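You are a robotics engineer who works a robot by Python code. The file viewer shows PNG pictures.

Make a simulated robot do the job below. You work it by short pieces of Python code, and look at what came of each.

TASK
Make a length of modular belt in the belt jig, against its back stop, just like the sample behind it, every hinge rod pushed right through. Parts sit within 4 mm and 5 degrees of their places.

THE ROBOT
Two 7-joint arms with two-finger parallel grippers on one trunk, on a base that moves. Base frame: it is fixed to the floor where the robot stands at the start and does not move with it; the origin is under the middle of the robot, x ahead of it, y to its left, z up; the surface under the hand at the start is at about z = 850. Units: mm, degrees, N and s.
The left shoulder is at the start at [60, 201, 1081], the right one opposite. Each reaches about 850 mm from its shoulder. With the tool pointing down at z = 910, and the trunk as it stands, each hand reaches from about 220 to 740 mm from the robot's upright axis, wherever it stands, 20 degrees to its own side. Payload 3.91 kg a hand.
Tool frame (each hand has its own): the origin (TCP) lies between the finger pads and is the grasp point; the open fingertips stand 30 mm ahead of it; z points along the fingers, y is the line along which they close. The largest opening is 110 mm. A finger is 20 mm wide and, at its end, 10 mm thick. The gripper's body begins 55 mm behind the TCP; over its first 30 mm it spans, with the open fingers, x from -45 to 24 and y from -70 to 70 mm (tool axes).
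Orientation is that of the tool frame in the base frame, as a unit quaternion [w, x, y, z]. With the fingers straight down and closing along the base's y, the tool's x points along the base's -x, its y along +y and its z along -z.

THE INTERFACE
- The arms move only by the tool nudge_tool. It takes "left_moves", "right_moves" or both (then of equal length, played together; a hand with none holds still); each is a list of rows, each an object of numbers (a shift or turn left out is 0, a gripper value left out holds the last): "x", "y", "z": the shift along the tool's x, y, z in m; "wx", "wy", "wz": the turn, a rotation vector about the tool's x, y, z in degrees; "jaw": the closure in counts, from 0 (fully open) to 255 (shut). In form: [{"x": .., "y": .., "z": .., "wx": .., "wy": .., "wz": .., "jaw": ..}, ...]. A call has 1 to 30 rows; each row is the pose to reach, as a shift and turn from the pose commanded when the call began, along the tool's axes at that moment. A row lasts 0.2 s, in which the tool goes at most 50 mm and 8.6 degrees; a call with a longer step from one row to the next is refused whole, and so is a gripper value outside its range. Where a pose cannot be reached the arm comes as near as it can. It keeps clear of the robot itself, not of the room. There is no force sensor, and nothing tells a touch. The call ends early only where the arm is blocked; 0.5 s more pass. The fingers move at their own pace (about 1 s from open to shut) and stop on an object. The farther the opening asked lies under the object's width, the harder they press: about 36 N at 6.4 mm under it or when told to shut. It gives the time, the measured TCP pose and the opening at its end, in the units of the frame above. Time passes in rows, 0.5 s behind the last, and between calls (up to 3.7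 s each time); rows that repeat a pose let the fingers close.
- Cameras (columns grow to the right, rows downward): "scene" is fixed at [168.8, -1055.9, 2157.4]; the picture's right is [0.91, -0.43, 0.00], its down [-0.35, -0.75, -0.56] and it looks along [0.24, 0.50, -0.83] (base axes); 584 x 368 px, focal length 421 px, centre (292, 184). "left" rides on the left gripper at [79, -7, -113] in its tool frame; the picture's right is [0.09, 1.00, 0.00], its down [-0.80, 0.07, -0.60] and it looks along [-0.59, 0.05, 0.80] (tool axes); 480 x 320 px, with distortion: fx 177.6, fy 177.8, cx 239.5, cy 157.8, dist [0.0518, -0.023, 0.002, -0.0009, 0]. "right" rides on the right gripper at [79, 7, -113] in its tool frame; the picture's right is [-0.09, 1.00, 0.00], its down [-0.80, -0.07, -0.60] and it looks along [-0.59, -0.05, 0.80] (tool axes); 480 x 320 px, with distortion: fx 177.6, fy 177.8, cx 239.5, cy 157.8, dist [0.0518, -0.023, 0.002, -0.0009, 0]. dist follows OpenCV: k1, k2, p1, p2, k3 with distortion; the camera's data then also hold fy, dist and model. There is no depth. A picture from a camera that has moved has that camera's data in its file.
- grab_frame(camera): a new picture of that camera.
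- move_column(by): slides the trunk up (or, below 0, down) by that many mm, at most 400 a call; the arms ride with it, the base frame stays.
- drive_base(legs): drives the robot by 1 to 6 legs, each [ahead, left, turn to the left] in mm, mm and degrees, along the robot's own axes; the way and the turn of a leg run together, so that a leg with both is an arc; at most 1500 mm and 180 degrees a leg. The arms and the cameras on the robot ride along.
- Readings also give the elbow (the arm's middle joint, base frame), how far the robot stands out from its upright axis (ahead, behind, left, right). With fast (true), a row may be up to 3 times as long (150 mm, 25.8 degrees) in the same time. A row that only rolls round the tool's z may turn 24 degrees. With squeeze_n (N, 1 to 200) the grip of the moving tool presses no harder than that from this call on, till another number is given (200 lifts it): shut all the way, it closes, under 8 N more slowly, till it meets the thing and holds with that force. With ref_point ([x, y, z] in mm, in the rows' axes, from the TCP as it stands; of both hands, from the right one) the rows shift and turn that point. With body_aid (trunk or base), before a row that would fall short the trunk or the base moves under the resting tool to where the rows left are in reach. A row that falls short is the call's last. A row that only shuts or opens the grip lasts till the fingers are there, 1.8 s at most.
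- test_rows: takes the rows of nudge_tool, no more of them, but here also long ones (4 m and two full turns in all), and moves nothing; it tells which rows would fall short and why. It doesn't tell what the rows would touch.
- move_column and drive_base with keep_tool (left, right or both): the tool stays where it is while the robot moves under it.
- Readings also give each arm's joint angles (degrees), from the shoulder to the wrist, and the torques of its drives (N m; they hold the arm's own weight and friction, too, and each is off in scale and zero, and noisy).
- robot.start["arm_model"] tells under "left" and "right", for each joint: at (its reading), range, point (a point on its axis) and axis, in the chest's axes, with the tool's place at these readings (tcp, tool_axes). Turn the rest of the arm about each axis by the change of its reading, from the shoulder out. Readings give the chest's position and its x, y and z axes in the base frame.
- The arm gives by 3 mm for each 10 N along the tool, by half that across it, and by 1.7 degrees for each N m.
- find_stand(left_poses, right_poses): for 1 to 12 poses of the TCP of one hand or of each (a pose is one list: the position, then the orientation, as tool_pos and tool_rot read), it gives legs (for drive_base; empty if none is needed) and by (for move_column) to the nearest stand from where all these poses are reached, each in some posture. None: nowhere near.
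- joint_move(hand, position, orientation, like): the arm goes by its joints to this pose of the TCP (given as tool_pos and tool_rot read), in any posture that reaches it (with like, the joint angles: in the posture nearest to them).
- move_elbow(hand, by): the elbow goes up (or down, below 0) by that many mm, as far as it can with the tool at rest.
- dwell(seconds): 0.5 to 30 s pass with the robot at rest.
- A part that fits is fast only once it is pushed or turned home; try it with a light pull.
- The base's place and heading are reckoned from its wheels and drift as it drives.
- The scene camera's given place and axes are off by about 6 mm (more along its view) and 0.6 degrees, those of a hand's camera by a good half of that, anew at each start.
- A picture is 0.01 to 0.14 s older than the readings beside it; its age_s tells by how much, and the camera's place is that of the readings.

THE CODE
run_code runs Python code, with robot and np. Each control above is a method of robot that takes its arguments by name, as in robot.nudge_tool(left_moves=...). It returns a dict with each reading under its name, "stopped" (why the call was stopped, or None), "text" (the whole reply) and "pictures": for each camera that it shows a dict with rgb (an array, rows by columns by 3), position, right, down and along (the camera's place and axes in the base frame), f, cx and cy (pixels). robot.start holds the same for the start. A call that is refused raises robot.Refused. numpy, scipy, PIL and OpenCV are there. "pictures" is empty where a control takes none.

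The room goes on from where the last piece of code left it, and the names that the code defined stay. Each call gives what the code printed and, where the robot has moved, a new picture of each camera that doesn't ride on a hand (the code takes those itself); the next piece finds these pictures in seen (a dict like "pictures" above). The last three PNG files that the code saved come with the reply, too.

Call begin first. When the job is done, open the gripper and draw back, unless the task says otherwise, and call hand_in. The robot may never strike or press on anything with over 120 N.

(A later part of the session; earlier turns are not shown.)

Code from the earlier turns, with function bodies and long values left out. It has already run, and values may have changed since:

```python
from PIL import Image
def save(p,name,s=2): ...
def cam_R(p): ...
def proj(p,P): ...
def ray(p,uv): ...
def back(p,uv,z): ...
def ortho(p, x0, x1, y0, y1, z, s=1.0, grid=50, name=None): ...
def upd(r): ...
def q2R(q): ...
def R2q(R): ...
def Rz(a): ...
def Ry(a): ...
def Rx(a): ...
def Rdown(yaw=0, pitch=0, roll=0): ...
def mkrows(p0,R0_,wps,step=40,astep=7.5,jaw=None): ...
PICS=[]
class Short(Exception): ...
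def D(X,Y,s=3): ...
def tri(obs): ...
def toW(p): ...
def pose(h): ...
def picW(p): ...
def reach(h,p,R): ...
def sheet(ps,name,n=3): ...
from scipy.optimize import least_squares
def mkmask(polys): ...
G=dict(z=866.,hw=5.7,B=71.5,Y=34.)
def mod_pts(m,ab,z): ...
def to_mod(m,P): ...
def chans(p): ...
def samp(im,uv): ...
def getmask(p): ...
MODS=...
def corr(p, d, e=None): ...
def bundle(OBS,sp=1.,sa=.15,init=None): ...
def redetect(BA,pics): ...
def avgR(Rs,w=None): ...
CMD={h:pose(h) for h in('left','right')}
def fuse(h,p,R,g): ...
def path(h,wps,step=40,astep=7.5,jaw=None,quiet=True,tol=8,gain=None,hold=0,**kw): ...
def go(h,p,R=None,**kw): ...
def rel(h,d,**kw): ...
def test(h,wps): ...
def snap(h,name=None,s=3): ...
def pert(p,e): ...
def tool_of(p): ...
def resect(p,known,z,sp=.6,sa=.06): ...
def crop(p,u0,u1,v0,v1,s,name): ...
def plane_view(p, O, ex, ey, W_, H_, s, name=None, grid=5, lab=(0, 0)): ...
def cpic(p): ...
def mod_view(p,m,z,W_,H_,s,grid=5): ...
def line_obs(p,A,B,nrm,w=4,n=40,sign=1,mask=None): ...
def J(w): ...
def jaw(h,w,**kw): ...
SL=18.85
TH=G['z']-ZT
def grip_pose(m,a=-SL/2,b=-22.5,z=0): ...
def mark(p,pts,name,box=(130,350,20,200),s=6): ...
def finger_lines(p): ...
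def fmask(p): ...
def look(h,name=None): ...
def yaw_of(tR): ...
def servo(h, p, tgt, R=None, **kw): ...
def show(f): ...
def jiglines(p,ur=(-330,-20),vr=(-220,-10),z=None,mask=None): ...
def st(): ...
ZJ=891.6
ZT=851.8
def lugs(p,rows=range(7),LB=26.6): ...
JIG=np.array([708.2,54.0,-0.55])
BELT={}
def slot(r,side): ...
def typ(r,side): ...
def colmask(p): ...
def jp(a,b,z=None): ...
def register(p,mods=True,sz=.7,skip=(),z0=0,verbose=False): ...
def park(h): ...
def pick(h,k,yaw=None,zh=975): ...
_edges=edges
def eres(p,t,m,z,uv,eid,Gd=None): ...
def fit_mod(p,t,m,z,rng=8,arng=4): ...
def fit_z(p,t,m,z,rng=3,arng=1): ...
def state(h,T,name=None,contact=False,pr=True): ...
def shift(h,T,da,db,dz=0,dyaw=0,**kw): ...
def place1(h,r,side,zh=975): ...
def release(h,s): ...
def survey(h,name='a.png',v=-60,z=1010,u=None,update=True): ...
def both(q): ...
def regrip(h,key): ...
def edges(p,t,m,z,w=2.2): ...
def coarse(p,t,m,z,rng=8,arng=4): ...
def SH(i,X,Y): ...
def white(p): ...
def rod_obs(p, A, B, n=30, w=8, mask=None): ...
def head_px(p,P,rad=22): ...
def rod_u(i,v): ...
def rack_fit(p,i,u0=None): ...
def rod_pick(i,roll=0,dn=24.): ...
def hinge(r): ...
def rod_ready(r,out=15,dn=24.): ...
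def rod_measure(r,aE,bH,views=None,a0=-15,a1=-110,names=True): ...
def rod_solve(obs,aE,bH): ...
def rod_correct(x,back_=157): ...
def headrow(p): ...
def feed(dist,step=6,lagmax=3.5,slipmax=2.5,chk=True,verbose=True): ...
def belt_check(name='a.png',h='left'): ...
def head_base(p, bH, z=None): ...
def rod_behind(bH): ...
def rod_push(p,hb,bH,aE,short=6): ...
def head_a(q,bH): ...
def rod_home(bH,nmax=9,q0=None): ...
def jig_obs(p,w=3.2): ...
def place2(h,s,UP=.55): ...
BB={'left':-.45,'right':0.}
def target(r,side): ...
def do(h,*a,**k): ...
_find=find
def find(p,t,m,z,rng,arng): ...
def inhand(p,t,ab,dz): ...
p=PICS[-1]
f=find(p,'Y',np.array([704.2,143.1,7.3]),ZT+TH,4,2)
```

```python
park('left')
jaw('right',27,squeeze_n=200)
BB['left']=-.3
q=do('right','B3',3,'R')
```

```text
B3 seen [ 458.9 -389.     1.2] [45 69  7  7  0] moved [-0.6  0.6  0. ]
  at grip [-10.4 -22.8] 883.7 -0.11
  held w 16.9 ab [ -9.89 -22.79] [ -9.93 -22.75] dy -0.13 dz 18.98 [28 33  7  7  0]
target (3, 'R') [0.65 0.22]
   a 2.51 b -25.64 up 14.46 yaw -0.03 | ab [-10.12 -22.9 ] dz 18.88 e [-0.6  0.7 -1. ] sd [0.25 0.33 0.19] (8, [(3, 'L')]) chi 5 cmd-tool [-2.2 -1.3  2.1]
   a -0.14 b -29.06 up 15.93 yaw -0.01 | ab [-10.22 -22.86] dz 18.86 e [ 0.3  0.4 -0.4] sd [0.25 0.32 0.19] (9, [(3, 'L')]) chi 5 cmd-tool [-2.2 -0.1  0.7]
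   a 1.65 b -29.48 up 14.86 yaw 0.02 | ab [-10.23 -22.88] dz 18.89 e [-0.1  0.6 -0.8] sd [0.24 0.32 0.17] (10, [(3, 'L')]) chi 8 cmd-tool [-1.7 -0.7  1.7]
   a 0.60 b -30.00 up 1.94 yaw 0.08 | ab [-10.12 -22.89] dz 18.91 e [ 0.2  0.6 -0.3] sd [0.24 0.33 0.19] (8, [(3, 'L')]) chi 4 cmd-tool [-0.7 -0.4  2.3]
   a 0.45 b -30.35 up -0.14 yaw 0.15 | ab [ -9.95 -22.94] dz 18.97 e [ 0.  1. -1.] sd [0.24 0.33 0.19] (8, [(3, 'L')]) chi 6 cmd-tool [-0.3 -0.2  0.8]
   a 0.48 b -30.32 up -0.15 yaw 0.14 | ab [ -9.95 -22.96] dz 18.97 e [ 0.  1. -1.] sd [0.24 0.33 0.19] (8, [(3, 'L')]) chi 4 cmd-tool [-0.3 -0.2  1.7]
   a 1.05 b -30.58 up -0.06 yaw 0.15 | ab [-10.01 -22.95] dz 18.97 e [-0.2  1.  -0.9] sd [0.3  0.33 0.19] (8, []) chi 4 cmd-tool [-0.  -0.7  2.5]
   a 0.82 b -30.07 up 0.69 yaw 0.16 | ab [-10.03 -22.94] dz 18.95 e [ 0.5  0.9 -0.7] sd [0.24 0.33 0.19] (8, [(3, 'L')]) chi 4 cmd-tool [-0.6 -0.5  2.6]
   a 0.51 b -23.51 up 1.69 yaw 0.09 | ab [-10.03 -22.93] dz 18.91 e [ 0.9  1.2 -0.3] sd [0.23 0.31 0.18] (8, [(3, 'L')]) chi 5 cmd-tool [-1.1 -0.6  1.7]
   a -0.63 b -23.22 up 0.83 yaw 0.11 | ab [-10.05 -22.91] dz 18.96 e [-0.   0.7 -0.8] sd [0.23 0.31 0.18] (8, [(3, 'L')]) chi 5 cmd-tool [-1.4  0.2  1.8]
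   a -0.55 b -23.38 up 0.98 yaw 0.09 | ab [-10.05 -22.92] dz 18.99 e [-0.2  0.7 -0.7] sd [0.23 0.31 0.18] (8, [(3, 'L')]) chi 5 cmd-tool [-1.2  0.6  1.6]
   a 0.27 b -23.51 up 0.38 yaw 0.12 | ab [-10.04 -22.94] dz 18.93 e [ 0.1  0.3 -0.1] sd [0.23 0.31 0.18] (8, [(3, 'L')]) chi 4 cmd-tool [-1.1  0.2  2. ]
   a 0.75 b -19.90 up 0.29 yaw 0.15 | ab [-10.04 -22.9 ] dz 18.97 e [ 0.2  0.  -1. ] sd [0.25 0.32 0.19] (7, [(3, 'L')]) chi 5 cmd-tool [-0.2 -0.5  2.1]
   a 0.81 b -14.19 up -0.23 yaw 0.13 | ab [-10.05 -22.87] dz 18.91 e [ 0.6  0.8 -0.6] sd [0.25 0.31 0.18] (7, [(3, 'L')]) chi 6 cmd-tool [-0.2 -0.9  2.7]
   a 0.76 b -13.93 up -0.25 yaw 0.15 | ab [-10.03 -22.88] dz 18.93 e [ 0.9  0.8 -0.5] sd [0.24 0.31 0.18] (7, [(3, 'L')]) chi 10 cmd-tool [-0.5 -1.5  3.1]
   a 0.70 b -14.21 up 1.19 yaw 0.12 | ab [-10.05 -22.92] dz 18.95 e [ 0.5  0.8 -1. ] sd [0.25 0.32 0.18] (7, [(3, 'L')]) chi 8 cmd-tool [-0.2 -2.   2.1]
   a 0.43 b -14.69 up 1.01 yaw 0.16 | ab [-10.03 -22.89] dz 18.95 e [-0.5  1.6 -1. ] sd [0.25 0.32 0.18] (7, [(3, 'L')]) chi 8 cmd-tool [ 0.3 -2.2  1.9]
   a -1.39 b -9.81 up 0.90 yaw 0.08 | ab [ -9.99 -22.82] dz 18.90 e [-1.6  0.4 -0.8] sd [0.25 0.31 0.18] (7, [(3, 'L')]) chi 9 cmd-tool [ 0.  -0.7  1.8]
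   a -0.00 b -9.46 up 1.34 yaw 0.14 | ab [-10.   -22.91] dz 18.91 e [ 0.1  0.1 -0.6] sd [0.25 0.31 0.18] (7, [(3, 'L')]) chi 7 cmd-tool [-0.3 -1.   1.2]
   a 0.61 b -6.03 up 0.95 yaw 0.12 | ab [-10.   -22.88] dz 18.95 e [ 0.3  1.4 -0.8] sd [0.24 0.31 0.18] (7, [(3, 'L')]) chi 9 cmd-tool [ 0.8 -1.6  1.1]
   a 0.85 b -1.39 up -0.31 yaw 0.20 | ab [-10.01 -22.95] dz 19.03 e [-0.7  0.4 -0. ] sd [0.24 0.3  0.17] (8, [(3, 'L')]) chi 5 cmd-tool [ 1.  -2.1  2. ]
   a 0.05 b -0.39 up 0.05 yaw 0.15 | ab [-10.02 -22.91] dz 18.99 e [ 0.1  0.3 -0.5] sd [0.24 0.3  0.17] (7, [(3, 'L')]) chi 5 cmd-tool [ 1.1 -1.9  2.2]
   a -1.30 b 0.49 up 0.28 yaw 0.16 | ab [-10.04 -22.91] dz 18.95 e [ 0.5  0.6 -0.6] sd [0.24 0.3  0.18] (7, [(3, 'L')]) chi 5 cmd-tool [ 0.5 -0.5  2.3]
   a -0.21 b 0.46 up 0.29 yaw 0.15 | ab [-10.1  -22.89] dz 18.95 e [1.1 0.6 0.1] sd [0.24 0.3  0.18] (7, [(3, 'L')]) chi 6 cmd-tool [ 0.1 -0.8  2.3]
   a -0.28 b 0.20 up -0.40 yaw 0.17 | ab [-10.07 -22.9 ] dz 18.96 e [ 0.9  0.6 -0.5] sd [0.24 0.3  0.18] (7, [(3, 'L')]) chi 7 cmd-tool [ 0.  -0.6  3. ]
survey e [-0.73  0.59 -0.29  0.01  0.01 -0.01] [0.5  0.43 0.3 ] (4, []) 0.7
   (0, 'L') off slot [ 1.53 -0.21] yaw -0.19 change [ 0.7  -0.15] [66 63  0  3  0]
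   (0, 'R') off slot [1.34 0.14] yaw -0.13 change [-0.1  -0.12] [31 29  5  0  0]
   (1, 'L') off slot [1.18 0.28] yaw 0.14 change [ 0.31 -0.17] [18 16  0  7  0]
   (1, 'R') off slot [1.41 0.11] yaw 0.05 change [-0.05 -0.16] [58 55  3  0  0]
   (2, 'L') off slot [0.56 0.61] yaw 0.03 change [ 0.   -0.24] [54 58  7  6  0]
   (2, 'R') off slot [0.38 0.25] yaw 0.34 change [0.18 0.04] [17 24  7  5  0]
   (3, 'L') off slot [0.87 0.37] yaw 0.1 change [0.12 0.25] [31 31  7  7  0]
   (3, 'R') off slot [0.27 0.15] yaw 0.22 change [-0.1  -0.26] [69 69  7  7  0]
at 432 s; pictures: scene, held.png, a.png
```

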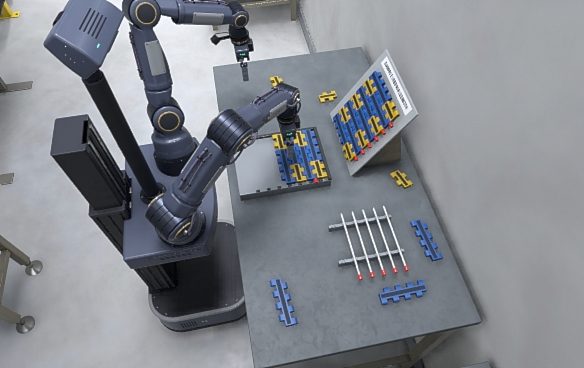

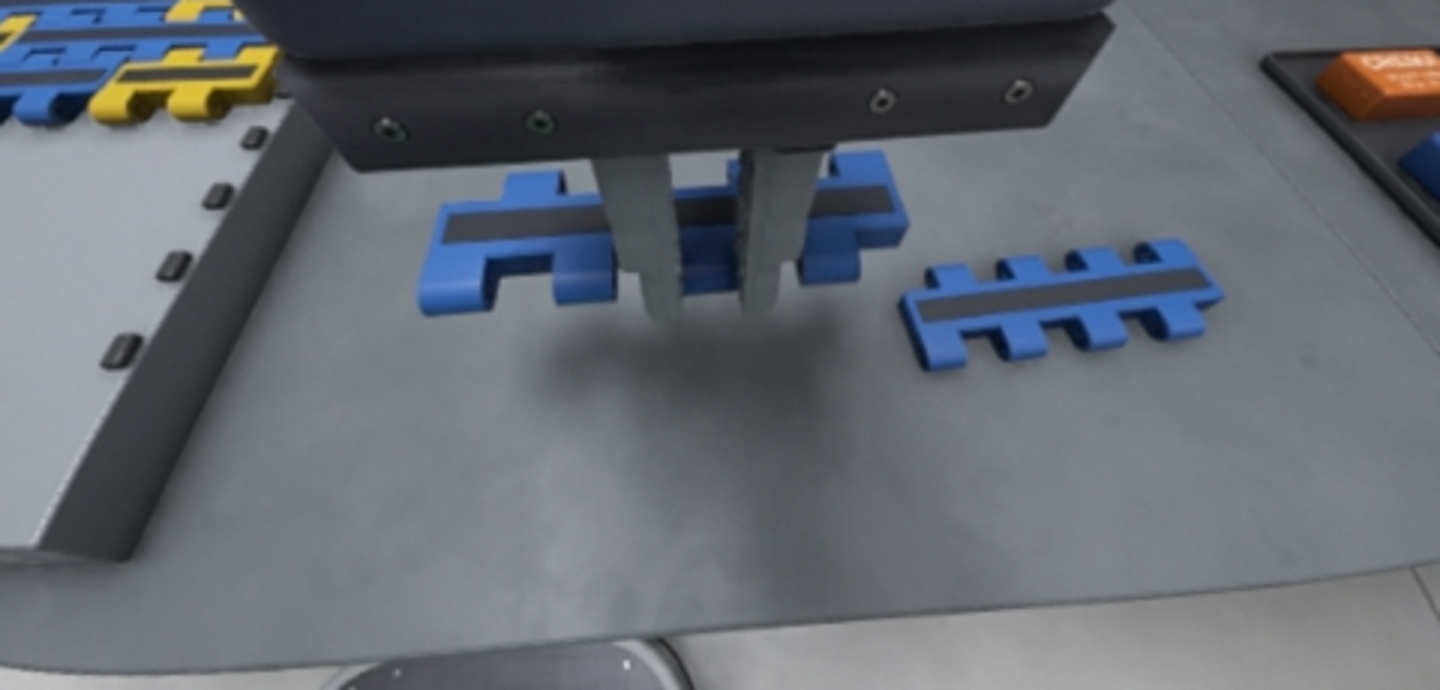

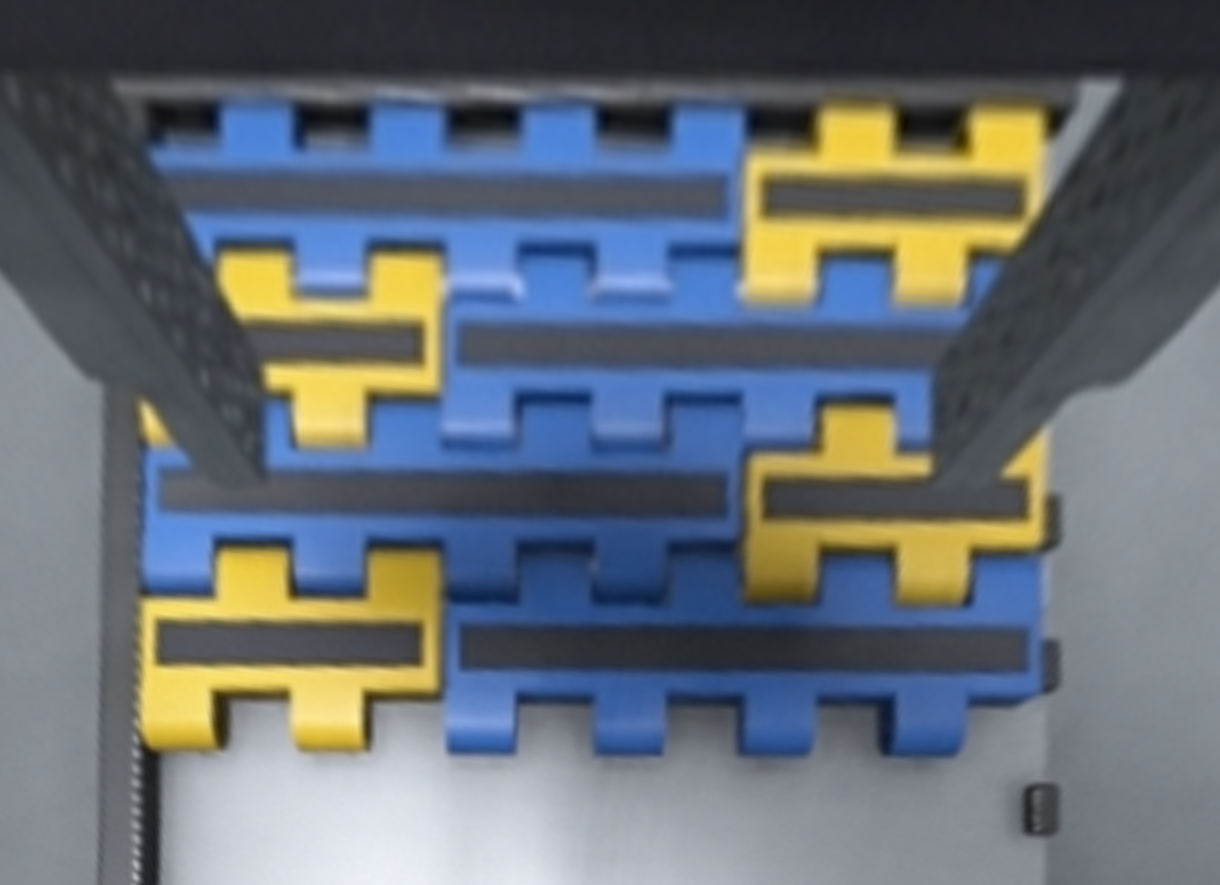

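```python
BELT[(0,'L')]=np.r_[mod_pts(slot(0,'L'),np.array([.8,-.08]),0)[:2],JIG[2]-.1]
BELT[(1,'L')]=np.r_[mod_pts(slot(1,'L'),np.array([.83,.35]),0)[:2],JIG[2]]
def survey(h,name='a.png',v=-60,z=1010,u=None,update=True,mods=False):
    rmax=max(k[0] for k in BELT)
    u=u or slot(rmax,'L')[0]+12
    path(h,[(CMD[h][0]*[1,1,0]+[0,0,max(CMD[h][0][2],965)],CMD[h][1]),([u,v,z],Rdown(0))],jaw=0,hold=2)
    p=look(h); q=register(p,mods=mods,sz=1.)
    print('survey e',q['e'].round(2),q['sd'].round(2),q['nobs'],round(q['chi'],1))
    for k,m in sorted(BELT.items()):
        f=fit_z(q,typ(*k),m,ZJ+TH,3,1)
        if f is None or min(f['n'][2:4])<4 or min(f['n'][:2])<12: continue
        print('  ',k,'off slot',to_mod(slot(*k),f['m']).round(2),'yaw',round(f['m'][2]-JIG[2],2),'change',to_mod(m,f['m']).round(2))
        if update: BELT[k]=(f['m']+m)/2 if np.linalg.norm(f['m'][:2]-m[:2])<.4 else f['m']
    if name: ortho(q,max(380,slot(rmax,'L')[0]-60),730,-215,90,ZJ+TH,3,grid=0,name=name)
    return q
_state=state
def state(h,T,name=None,contact=False,pr=True):
    s=_state(h,T,name,contact,False); q=s['q']
    if pr: print('   a %.2f b %.2f up %.2f yaw %.2f'%(s['a'],s['b'],s['up'],s['yaw']),'sd',q['sd'].round(1),'chi %.0f'%q['chi'],'c-t',(CMD[h][0]-s['tp']).round(1))
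    return s
q=do('right','B4',4,'L')
```

```text
B4 seen [ 466.7 -573.     3.7] [43 69  7  7  0] moved [-0.3 -1.8 -0.1]
  at grip [ -9.9 -23.3] 885.0 0.37
  held w 17.2 ab [-10.11 -23.32] [-10.07 -23.35] dy 0.31 dz 20.94 [29 33  7  7  0]
target (4, 'L') [0.75 0.16]
   a -0.72 b -19.67 up 14.66 yaw 0.51 sd [0.4 0.4 0.2] chi 6 c-t [ 0.  -0.7  1.1]
   a -1.55 b -19.37 up 14.89 yaw 0.10 sd [0.4 0.4 0.2] chi 9 c-t [ 0.4 -0.6  0.8]
   a -1.54 b -18.77 up 3.17 yaw 0.06 sd [0.4 0.4 0.2] chi 9 c-t [ 0.1 -0.6  0.2]
   a -0.86 b -18.94 up -0.05 yaw -0.19 sd [0.4 0.3 0.2] chi 8 c-t [ 0.3 -1.  -1.2]
   a -0.87 b -18.74 up -0.10 yaw -0.21 sd [0.4 0.3 0.2] chi 10 c-t [ 0.1 -1.  -0.2]
   a -0.82 b -18.39 up -0.00 yaw -0.17 sd [0.4 0.3 0.2] chi 9 c-t [-0.3 -1.1  0.6]
   a -0.81 b -18.58 up 0.90 yaw -0.23 sd [0.4 0.3 0.2] chi 9 c-t [-0.1 -1.1  0.6]
   a -0.05 b -15.91 up 1.15 yaw -0.20 sd [0.4 0.3 0.2] chi 9 c-t [ 1.6 -1.6  0.1]
   a -0.25 b -8.05 up 0.91 yaw -0.18 sd [0.4 0.3 0.2] chi 9 c-t [-0.3 -1.3 -0. ]
   a -0.02 b -5.45 up 0.89 yaw -0.14 sd [0.4 0.3 0.2] chi 9 c-t [ 0.1 -1.4 -0.2]
   a -0.21 b -1.39 up 0.13 yaw -0.26 sd [0.4 0.3 0.2] chi 8 c-t [ 0.3 -1.2  0.4]
   a -0.51 b 0.42 up 0.41 yaw -0.24 sd [0.4 0.3 0.2] chi 9 c-t [-0.4 -0.7  0.4]
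   a -0.68 b 0.72 up 0.35 yaw -0.24 sd [0.4 0.3 0.2] chi 9 c-t [-1.  -0.2  0.5]
   a -0.73 b 0.68 up 0.35 yaw -0.24 sd [0.4 0.3 0.2] chi 9 c-t [-1.6  0.2  0.5]
   a 0.28 b -0.73 up 0.52 yaw -0.19 sd [0.4 0.3 0.2] chi 7 c-t [-0.7 -0.4  0.2]
   a 0.29 b -0.53 up 0.62 yaw -0.16 sd [0.4 0.3 0.2] chi 8 c-t [-0.3 -0.6  0.1]
   a -0.17 b -0.22 up 0.77 yaw -0.20 sd [0.4 0.3 0.2] chi 8 c-t [-0.2 -0.3  0. ]
survey e [-0.51  0.6  -1.1   0.    0.01  0.03] [0.47 0.42 0.29] (6, []) 2.6
   (3, 'L') off slot [1.02 0.92] yaw -0.53 change [0.21 0.68]
   (3, 'R') off slot [0.54 0.34] yaw -0.32 change [0.22 0.06]
   (4, 'L') off slot [0.31 0.36] yaw -0.34 change [-0.27  0.42]
at 457 s; pictures: scene, held.png, a.png
```

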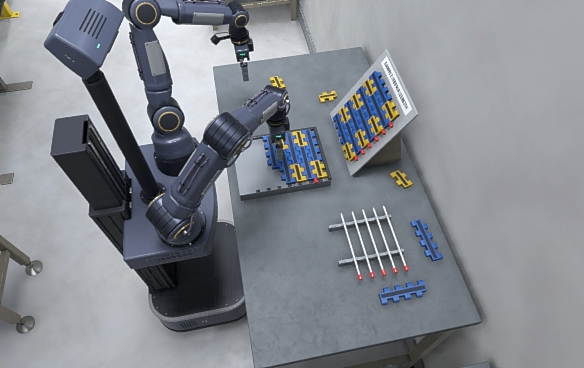

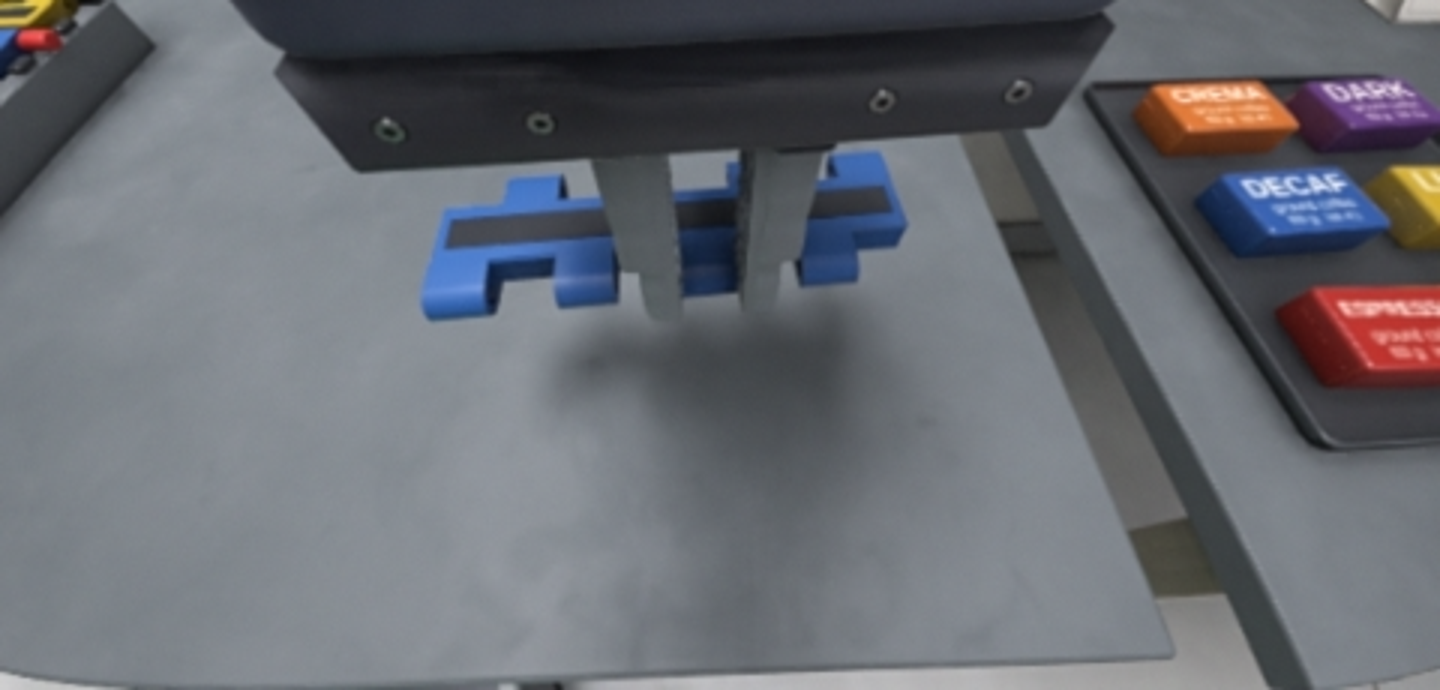

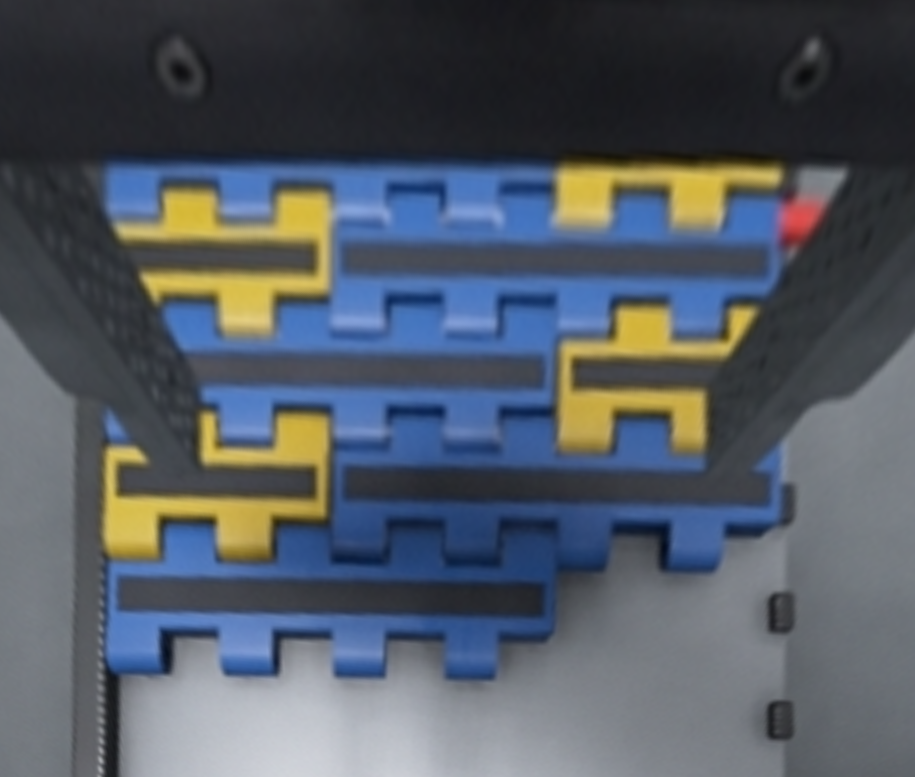

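```python
park('right')
q=do('left','Y3',4,'R')
```

```text
Y3 seen [624.4 376.9   7.5] [18 31  4  3  0] moved [0.2 1.6 0. ]
  at grip [ -7.2 -22.4] 884.3 -0.13
  held w 17.0 ab [ -8.62 -22.46] [ -8.52 -22.37] dy -0.25 dz 20.04 [8 7 0 0 7]
target (4, 'R') [ 0.43 -0.03]
   a 1.71 b -26.26 up 16.72 yaw 0.18 sd [0.3 0.3 0.3] chi 6 c-t [-1.9 -1.3  0. ]
   a 0.20 b -29.49 up 16.39 yaw 0.19 sd [0.3 0.3 0.3] chi 6 c-t [-1.4 -0.5  0.4]
   a 0.94 b -30.04 up 3.53 yaw -0.35 sd [0.3 0.3 0.3] chi 2 c-t [-0.4 -0.5 -0.7]
   a 0.98 b -29.62 up 0.00 yaw -0.41 sd [0.3 0.3 0.3] chi 3 c-t [-0.3 -0.2 -3. ]
   a 0.89 b -29.45 up -0.21 yaw -0.46 sd [0.3 0.3 0.3] chi 2 c-t [-0.3 -0.1 -1.9]
   a 0.80 b -28.60 up -0.19 yaw -0.44 sd [0.3 0.3 0.3] chi 3 c-t [-1.2 -0.  -1. ]
   a 1.47 b -29.13 up -0.25 yaw -0.39 sd [0.3 0.3 0.3] chi 4 c-t [-0.7 -0.6 -0. ]
   a 1.31 b -29.04 up 0.12 yaw -0.38 sd [0.3 0.3 0.3] chi 3 c-t [-0.8 -0.4  0.5]
   a 0.40 b -29.07 up 0.66 yaw -0.11 sd [0.3 0.3 0.3] chi 3 c-t [-0.6 -0.5  0.2]
   a 0.48 b -24.47 up 0.56 yaw -0.05 sd [0.3 0.3 0.3] chi 3 c-t [-0.3 -0.8  0.3]
   a 0.67 b -23.94 up 0.66 yaw -0.04 sd [0.3 0.3 0.3] chi 3 c-t [-0.8 -1.3  0.2]
   a 0.56 b -23.84 up 0.68 yaw -0.02 sd [0.3 0.3 0.3] chi 3 c-t [-0.9 -1.7  0.2]
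   a 0.38 b -23.91 up 0.87 yaw -0.01 sd [0.3 0.3 0.3] chi 4 c-t [-0.8 -2.  -0. ]
   a 0.59 b -18.59 up 0.32 yaw -0.02 sd [0.3 0.3 0.3] chi 6 c-t [-1.2 -2.4  0.3]
   a -0.73 b -14.93 up 0.47 yaw -0.00 sd [0.3 0.3 0.3] chi 4 c-t [-0.5 -1.3  0.2]
   a -0.86 b -14.67 up 0.30 yaw 0.00 sd [0.3 0.3 0.3] chi 4 c-t [-0.7 -0.6  0.4]
   a 1.10 b -14.17 up -0.33 yaw -0.07 sd [0.3 0.3 0.3] chi 9 c-t [-1.2 -2.   1. ]
   a 0.12 b -14.29 up -0.01 yaw -0.08 sd [0.3 0.3 0.3] chi 12 c-t [-1.1 -1.8  1.2]
   a -0.40 b -11.49 up 0.40 yaw -0.02 sd [0.3 0.3 0.3] chi 10 c-t [ 0.3 -1.4  1.1]
   a 0.17 b -4.84 up 1.12 yaw -0.07 sd [0.2 0.3 0.3] chi 13 c-t [ 0.2 -1.6  0.4]
   a -0.11 b -0.62 up 1.16 yaw -0.02 sd [0.2 0.2 0.3] chi 16 c-t [-0.4 -1.2  0. ]
   a -0.07 b 0.11 up 0.61 yaw -0.04 sd [0.2 0.2 0.3] chi 12 c-t [-0.6 -1.2  0.2]
survey e [ 0.53  1.98 -0.13  0.02 -0.    0.01] [0.48 0.43 0.34] (3, []) 1.3
   (3, 'L') off slot [0.65 1.2 ] yaw -0.15 change [-0.36  0.28]
   (3, 'R') off slot [0.21 0.46] yaw -0.45 change [-0.22  0.15]
   (4, 'L') off slot [0.72 0.78] yaw -0.35 change [0.41 0.42]
   (4, 'R') off slot [ 0.66 -0.  ] yaw 0.05 change [ 0.3  -0.09]
at 491 s; pictures: scene, held.png, a.png
```

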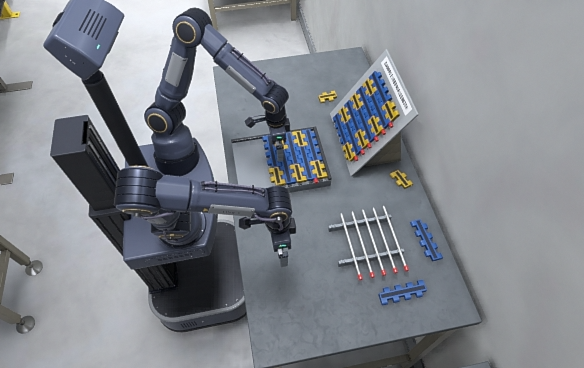

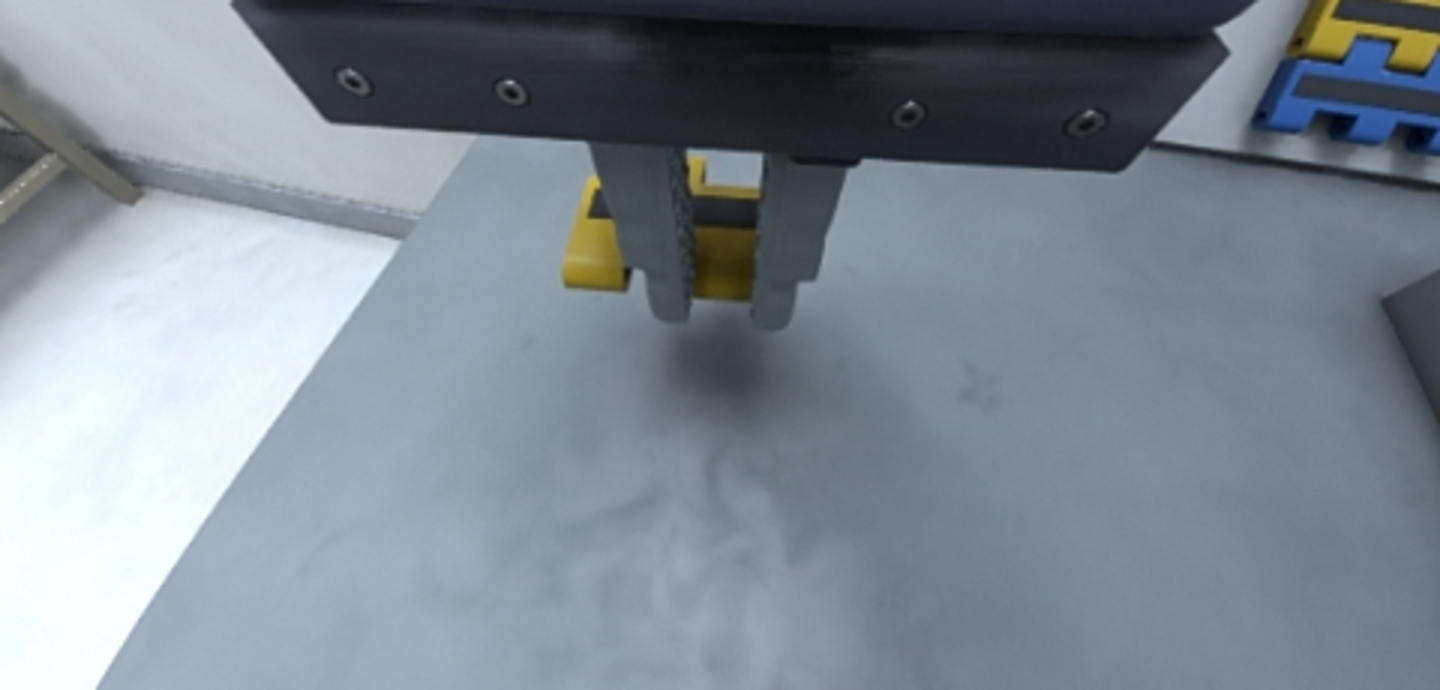

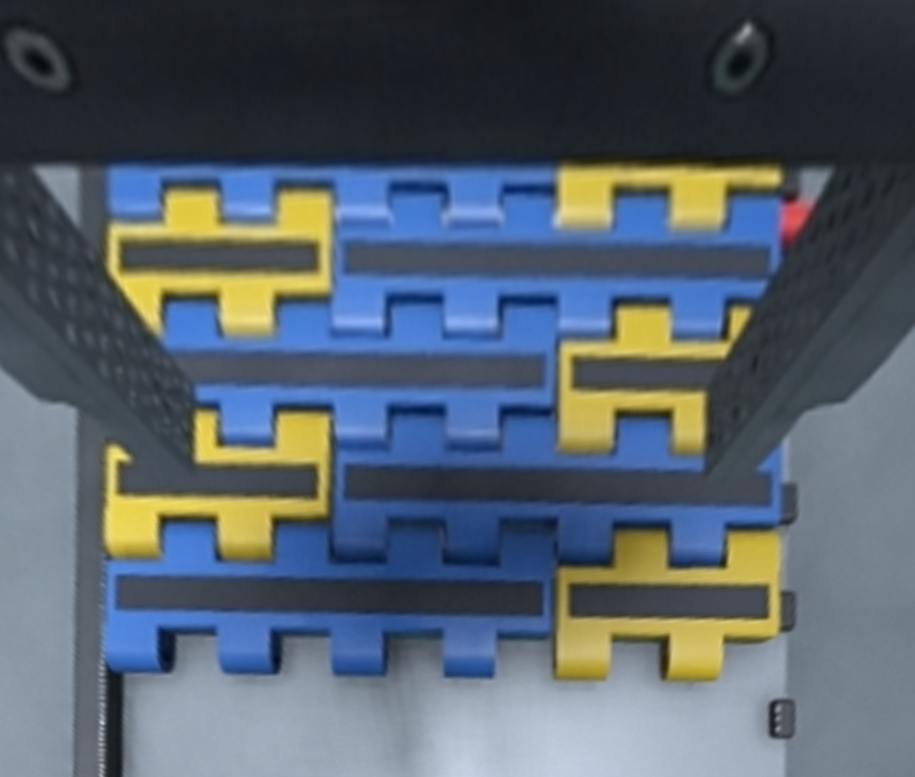

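```python
go('left',[700,200,1020],Rdown(0,15))
p=look('left','a.png'); f=find(p,'Y',MODS['Y5'],ZT+TH,10,5); print(f['m'],f['n']); MODS['Y5']=f['m']; pY5=p
for y in(f['m'][2],f['m'][2]-180):
    m=np.r_[f['m'][:2],y]; print(y,test('left',[(grip_pose(m,z=975),Rdown(y)),(grip_pose(m,z=884),Rdown(y))]))
go('right',[760,-480,1040],Rdown(0,25))
p=look('right','b.png'); 
for k in('B6','B7'):
    f=find(p,k[0],MODS[k],ZT+TH,16,6); print(k,f['m'],f['n']); MODS[k]=f['m']
go('right',[780,-270,1030],Rdown(0,30))
p=look('right','c.png'); pY7=p
f=find(p,'Y',MODS['Y7'],ZT+TH,16,6); print(f['m'],f['n']); MODS['Y7']=f['m']
```

```text
[817.19375408 251.41657459  92.28586413] [31 31  7  0  0]
92.28586412796697 left hand would fall short: row 4, 5 (row 4: joint 4 at its end (1 is at the shoulder); short by 13.0 mm and 8.0 degrees; no clear posture reaches the last pose from here; it does with the base 100.0 mm ahead and 0.0 to the left; it does with the tool turned by [-6.0, -29.0, 0.0] degrees about the base axes; with body_aid the robot looks for a place from which the rows are in reach)
-87.71413587203303 left hand would fall short: row 3, 4 (row 3: joint 4 at its end (1 is at the shoulder); short by 8.0 mm and 4.0 degrees; no clear posture reaches the last pose from here; it does with the base 100.0 mm ahead and 0.0 to the left; it does with the tool turned by [-3.0, -15.0, 0.0] degrees about the base axes; with body_aid the robot looks for a place from which the rows are in reach)
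B6 [ 838.61613044 -617.99055505  -89.6701581 ] [69 69  0  7  0]
Traceback (most recent call last):
  File "code72", line 9, in <module>
    f=find(p,k[0],MODS[k],ZT+TH,16,6); print(k,f['m'],f['n']); MODS[k]=f['m']
  File "code66", line 4, in find
    if t=='B' or rng>5: return _find(p,t,m,z,rng,arng)
                               ~~~~~^^^^^^^^^^^^^^^^^^
  File "code35", line 14, in find
    raise Short('module not found %s'%(None if f is None else (f['n'],f['rms']),))
Short: module not found (array([ 7, 23,  0,  0,  0]), 0.1357912017837969)
at 495 s; pictures: scene, a.png, b.png, fail.png
```

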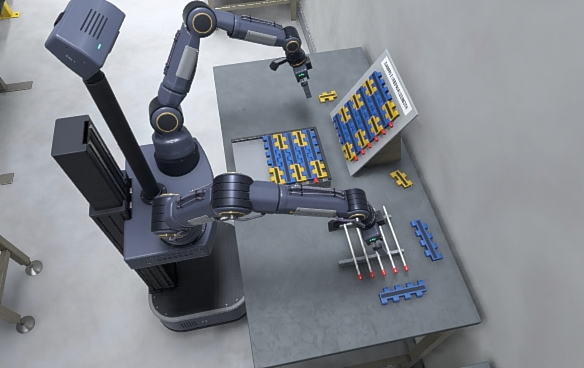

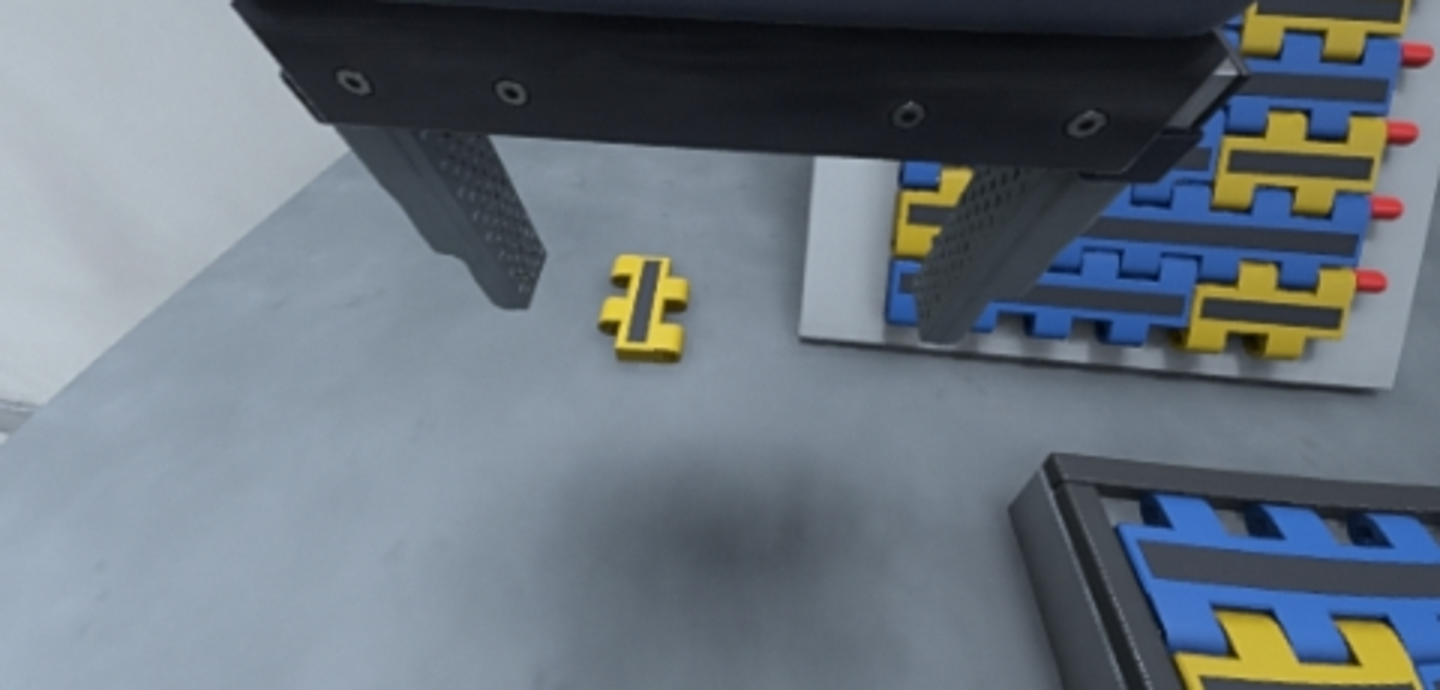

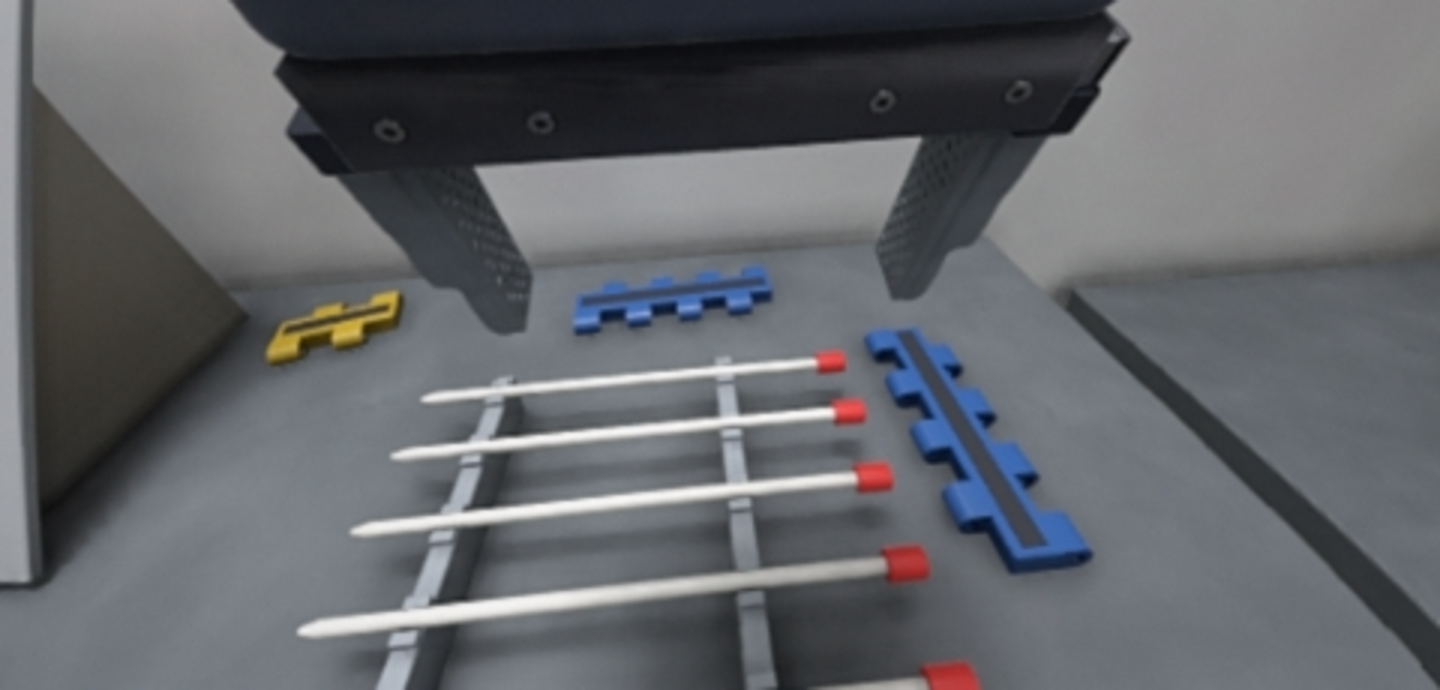

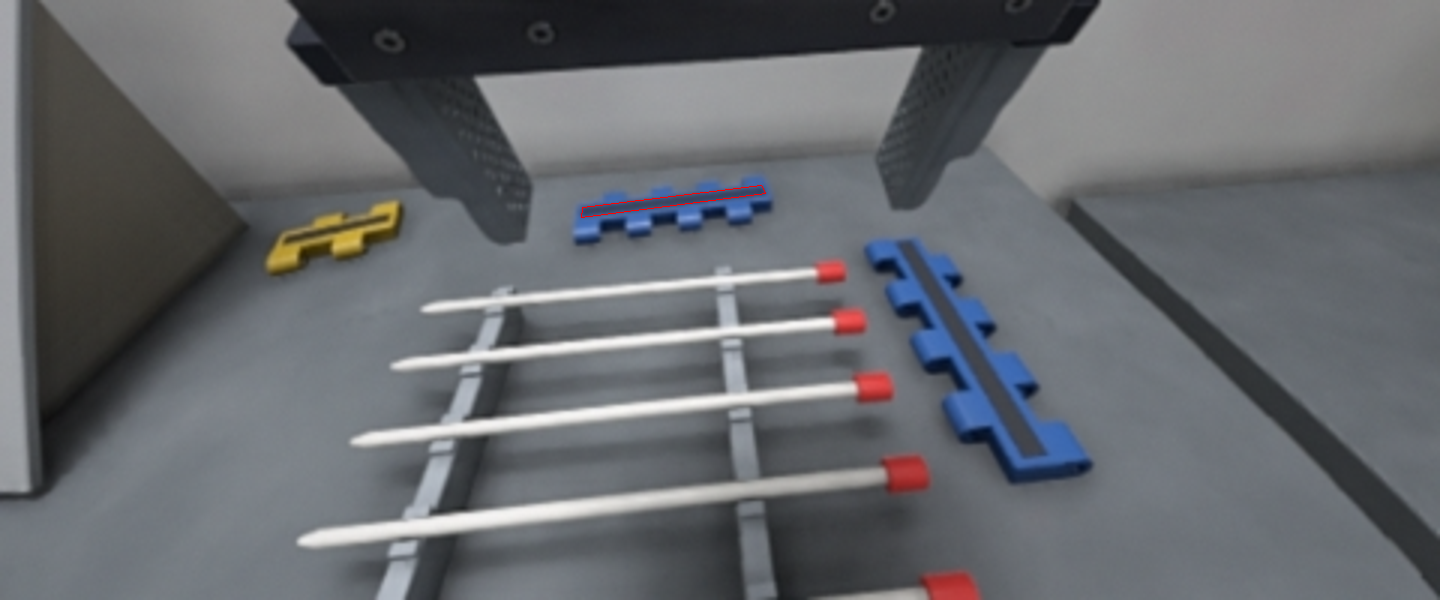

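```python
pB=PICS[-1]
for k in('B7','Y7'):
    sc,m=coarse(pB,k[0],MODS[k],ZT+TH,16,6); print(k,m,sc); MODS[k]=m
print('board lower corners',back(pY5,[D(800,338),D(1392,388)],858))
print(back(pB,[D(35,582)],858))
go('right',[760,-280,1030],Rdown(0,30))
p=look('right','c.png'); pY7=p
sc,m=coarse(p,'Y',MODS['Y7'],ZT+TH,8,4); print(m)
go('right',[560,-330,1000],Rdown(0,45))
go('left',[480,-60,1060],Rdown(-90,45))
pH=look('left','a.png'); print(pose('right')[0])
```

```text
B7 [ 980. -462.    4.] 0.045343770885467524
Y7 [ 987. -207.   15.] 0.02932784357070923
board lower corners [[ 801.27724618  156.89830601  858.        ]
 [ 799.22015056 -159.05499649  858.        ]]
[ 802.07866151 -161.44003416  858.        ]
[ 985. -210.   14.]
[ 559.33665602 -330.31425224 1001.2       ]
at 502 s; pictures: scene, c.png, a.png
```

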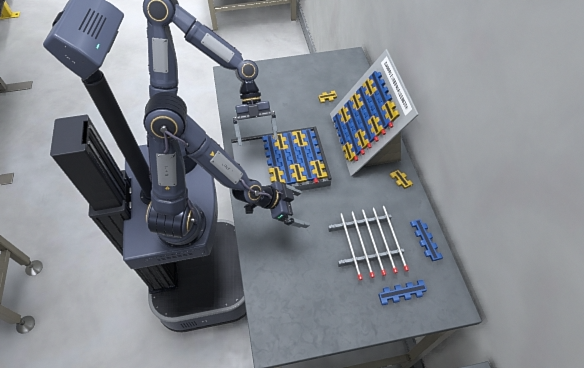

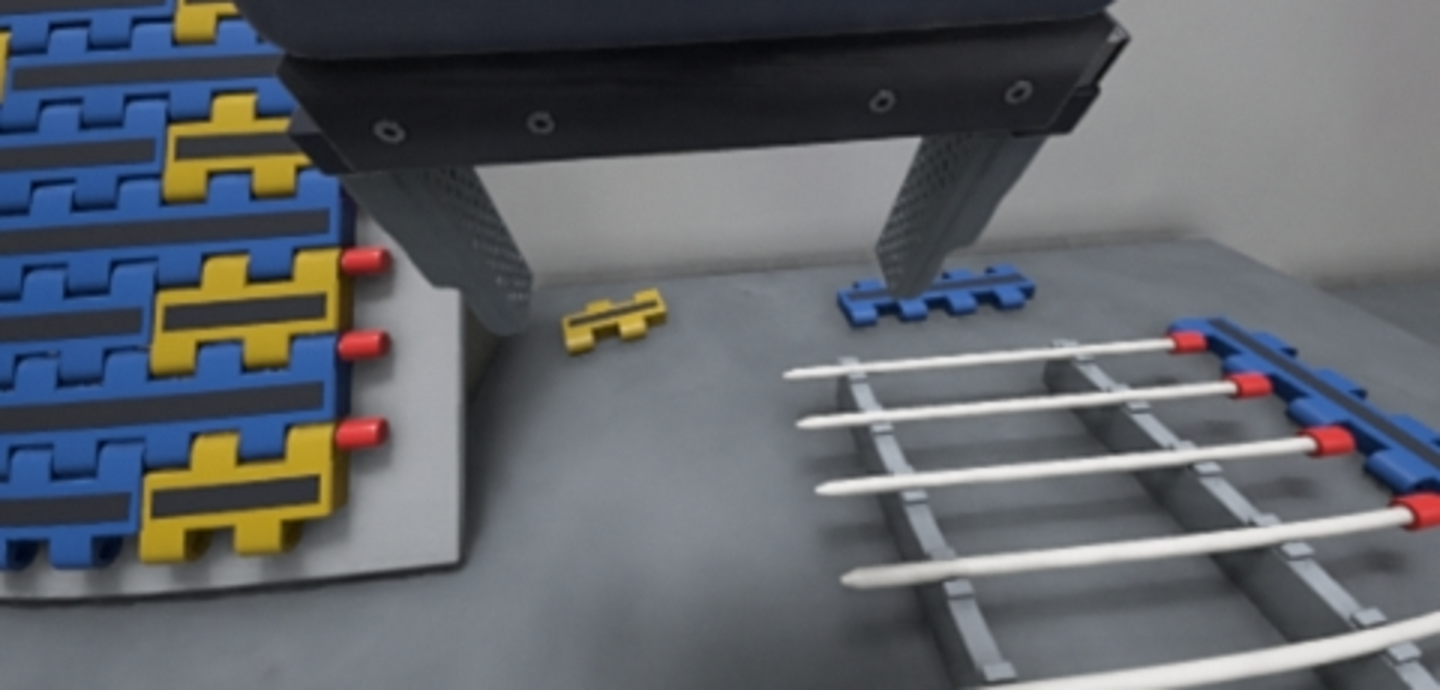

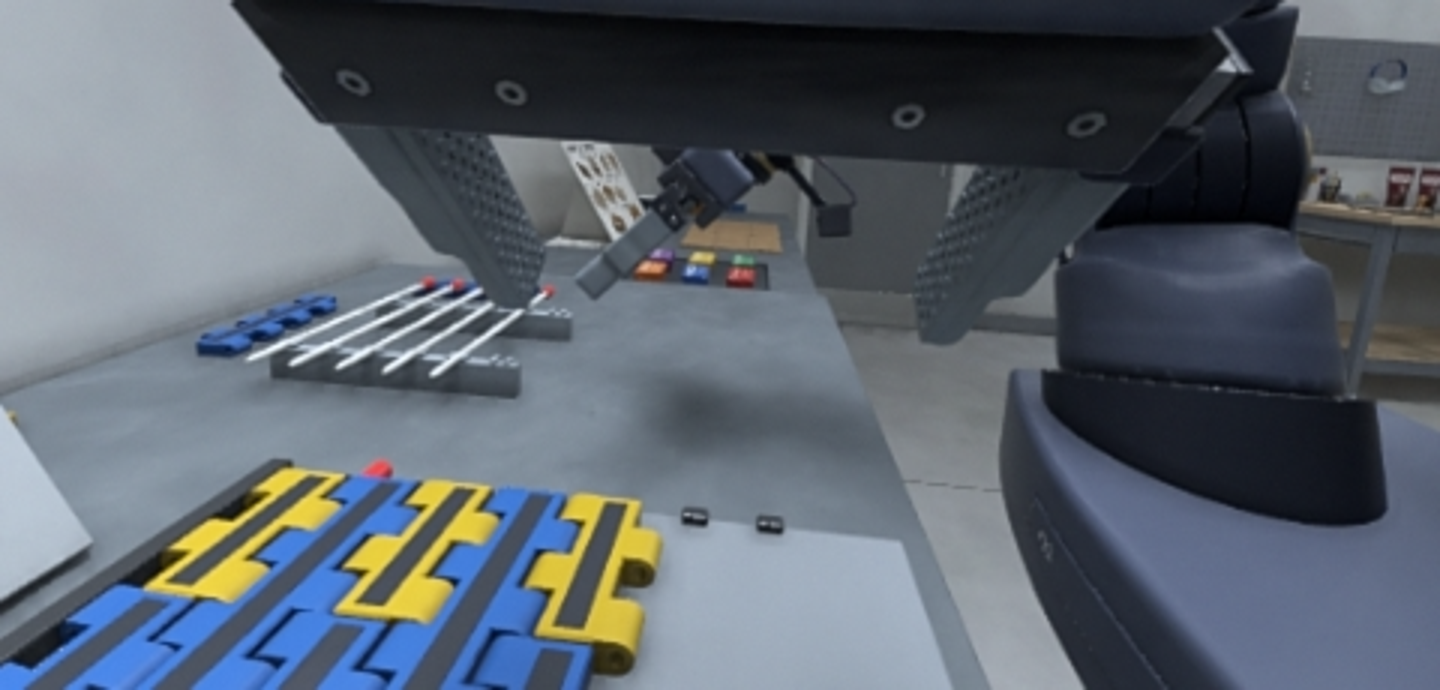

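```python
tp,tR=pose('right')
im=plane_view(pH,(tp[0]-70,tp[1]+15,tp[2]+35),(-1,0,0),(0,0,1),260,160,5,grid=10,lab=(70,35))
Image.fromarray(np.clip((im/255.)**.7*255,0,255).astype(np.uint8)).save('a.png')
def tcp_from_corner(C,yaw,th):
    R=Rdown(yaw,th); return np.asarray(C,float)-R@np.array([10,0,30.]),R
for th in(30,35,40,45):
    P,R=tcp_from_corner(mod_pts(MODS['B7'],np.array([-9.4,-25]),ZT+1.5),4,th)
    print(th,P.round(),test('right',[(P+[-100,0,100],R),(P+[0,0,30],R),(P,R)])[:230])
```

```text
30 [ 949. -474.  884.] right hand would fall short: row 4, 5 (row 4: joint 4 at its end (1 is at the shoulder); short by 33.0 mm and 0.0 degrees; no clear posture reaches the last pose from here; it does with the base 100.0 mm ahead and 0.0 to the left;
35 [ 947. -474.  884.] right hand would fall short: row 4, 5 (row 4: joint 4 at its end (1 is at the shoulder); short by 12.0 mm and 0.0 degrees; no clear posture reaches the last pose from here; it does with the base 100.0 mm ahead and 0.0 to the left;
40 [ 944. -474.  883.] every row is in reach
45 [ 942. -474.  882.] every row is in reach
at 502 s; pictures: scene, a.png
```

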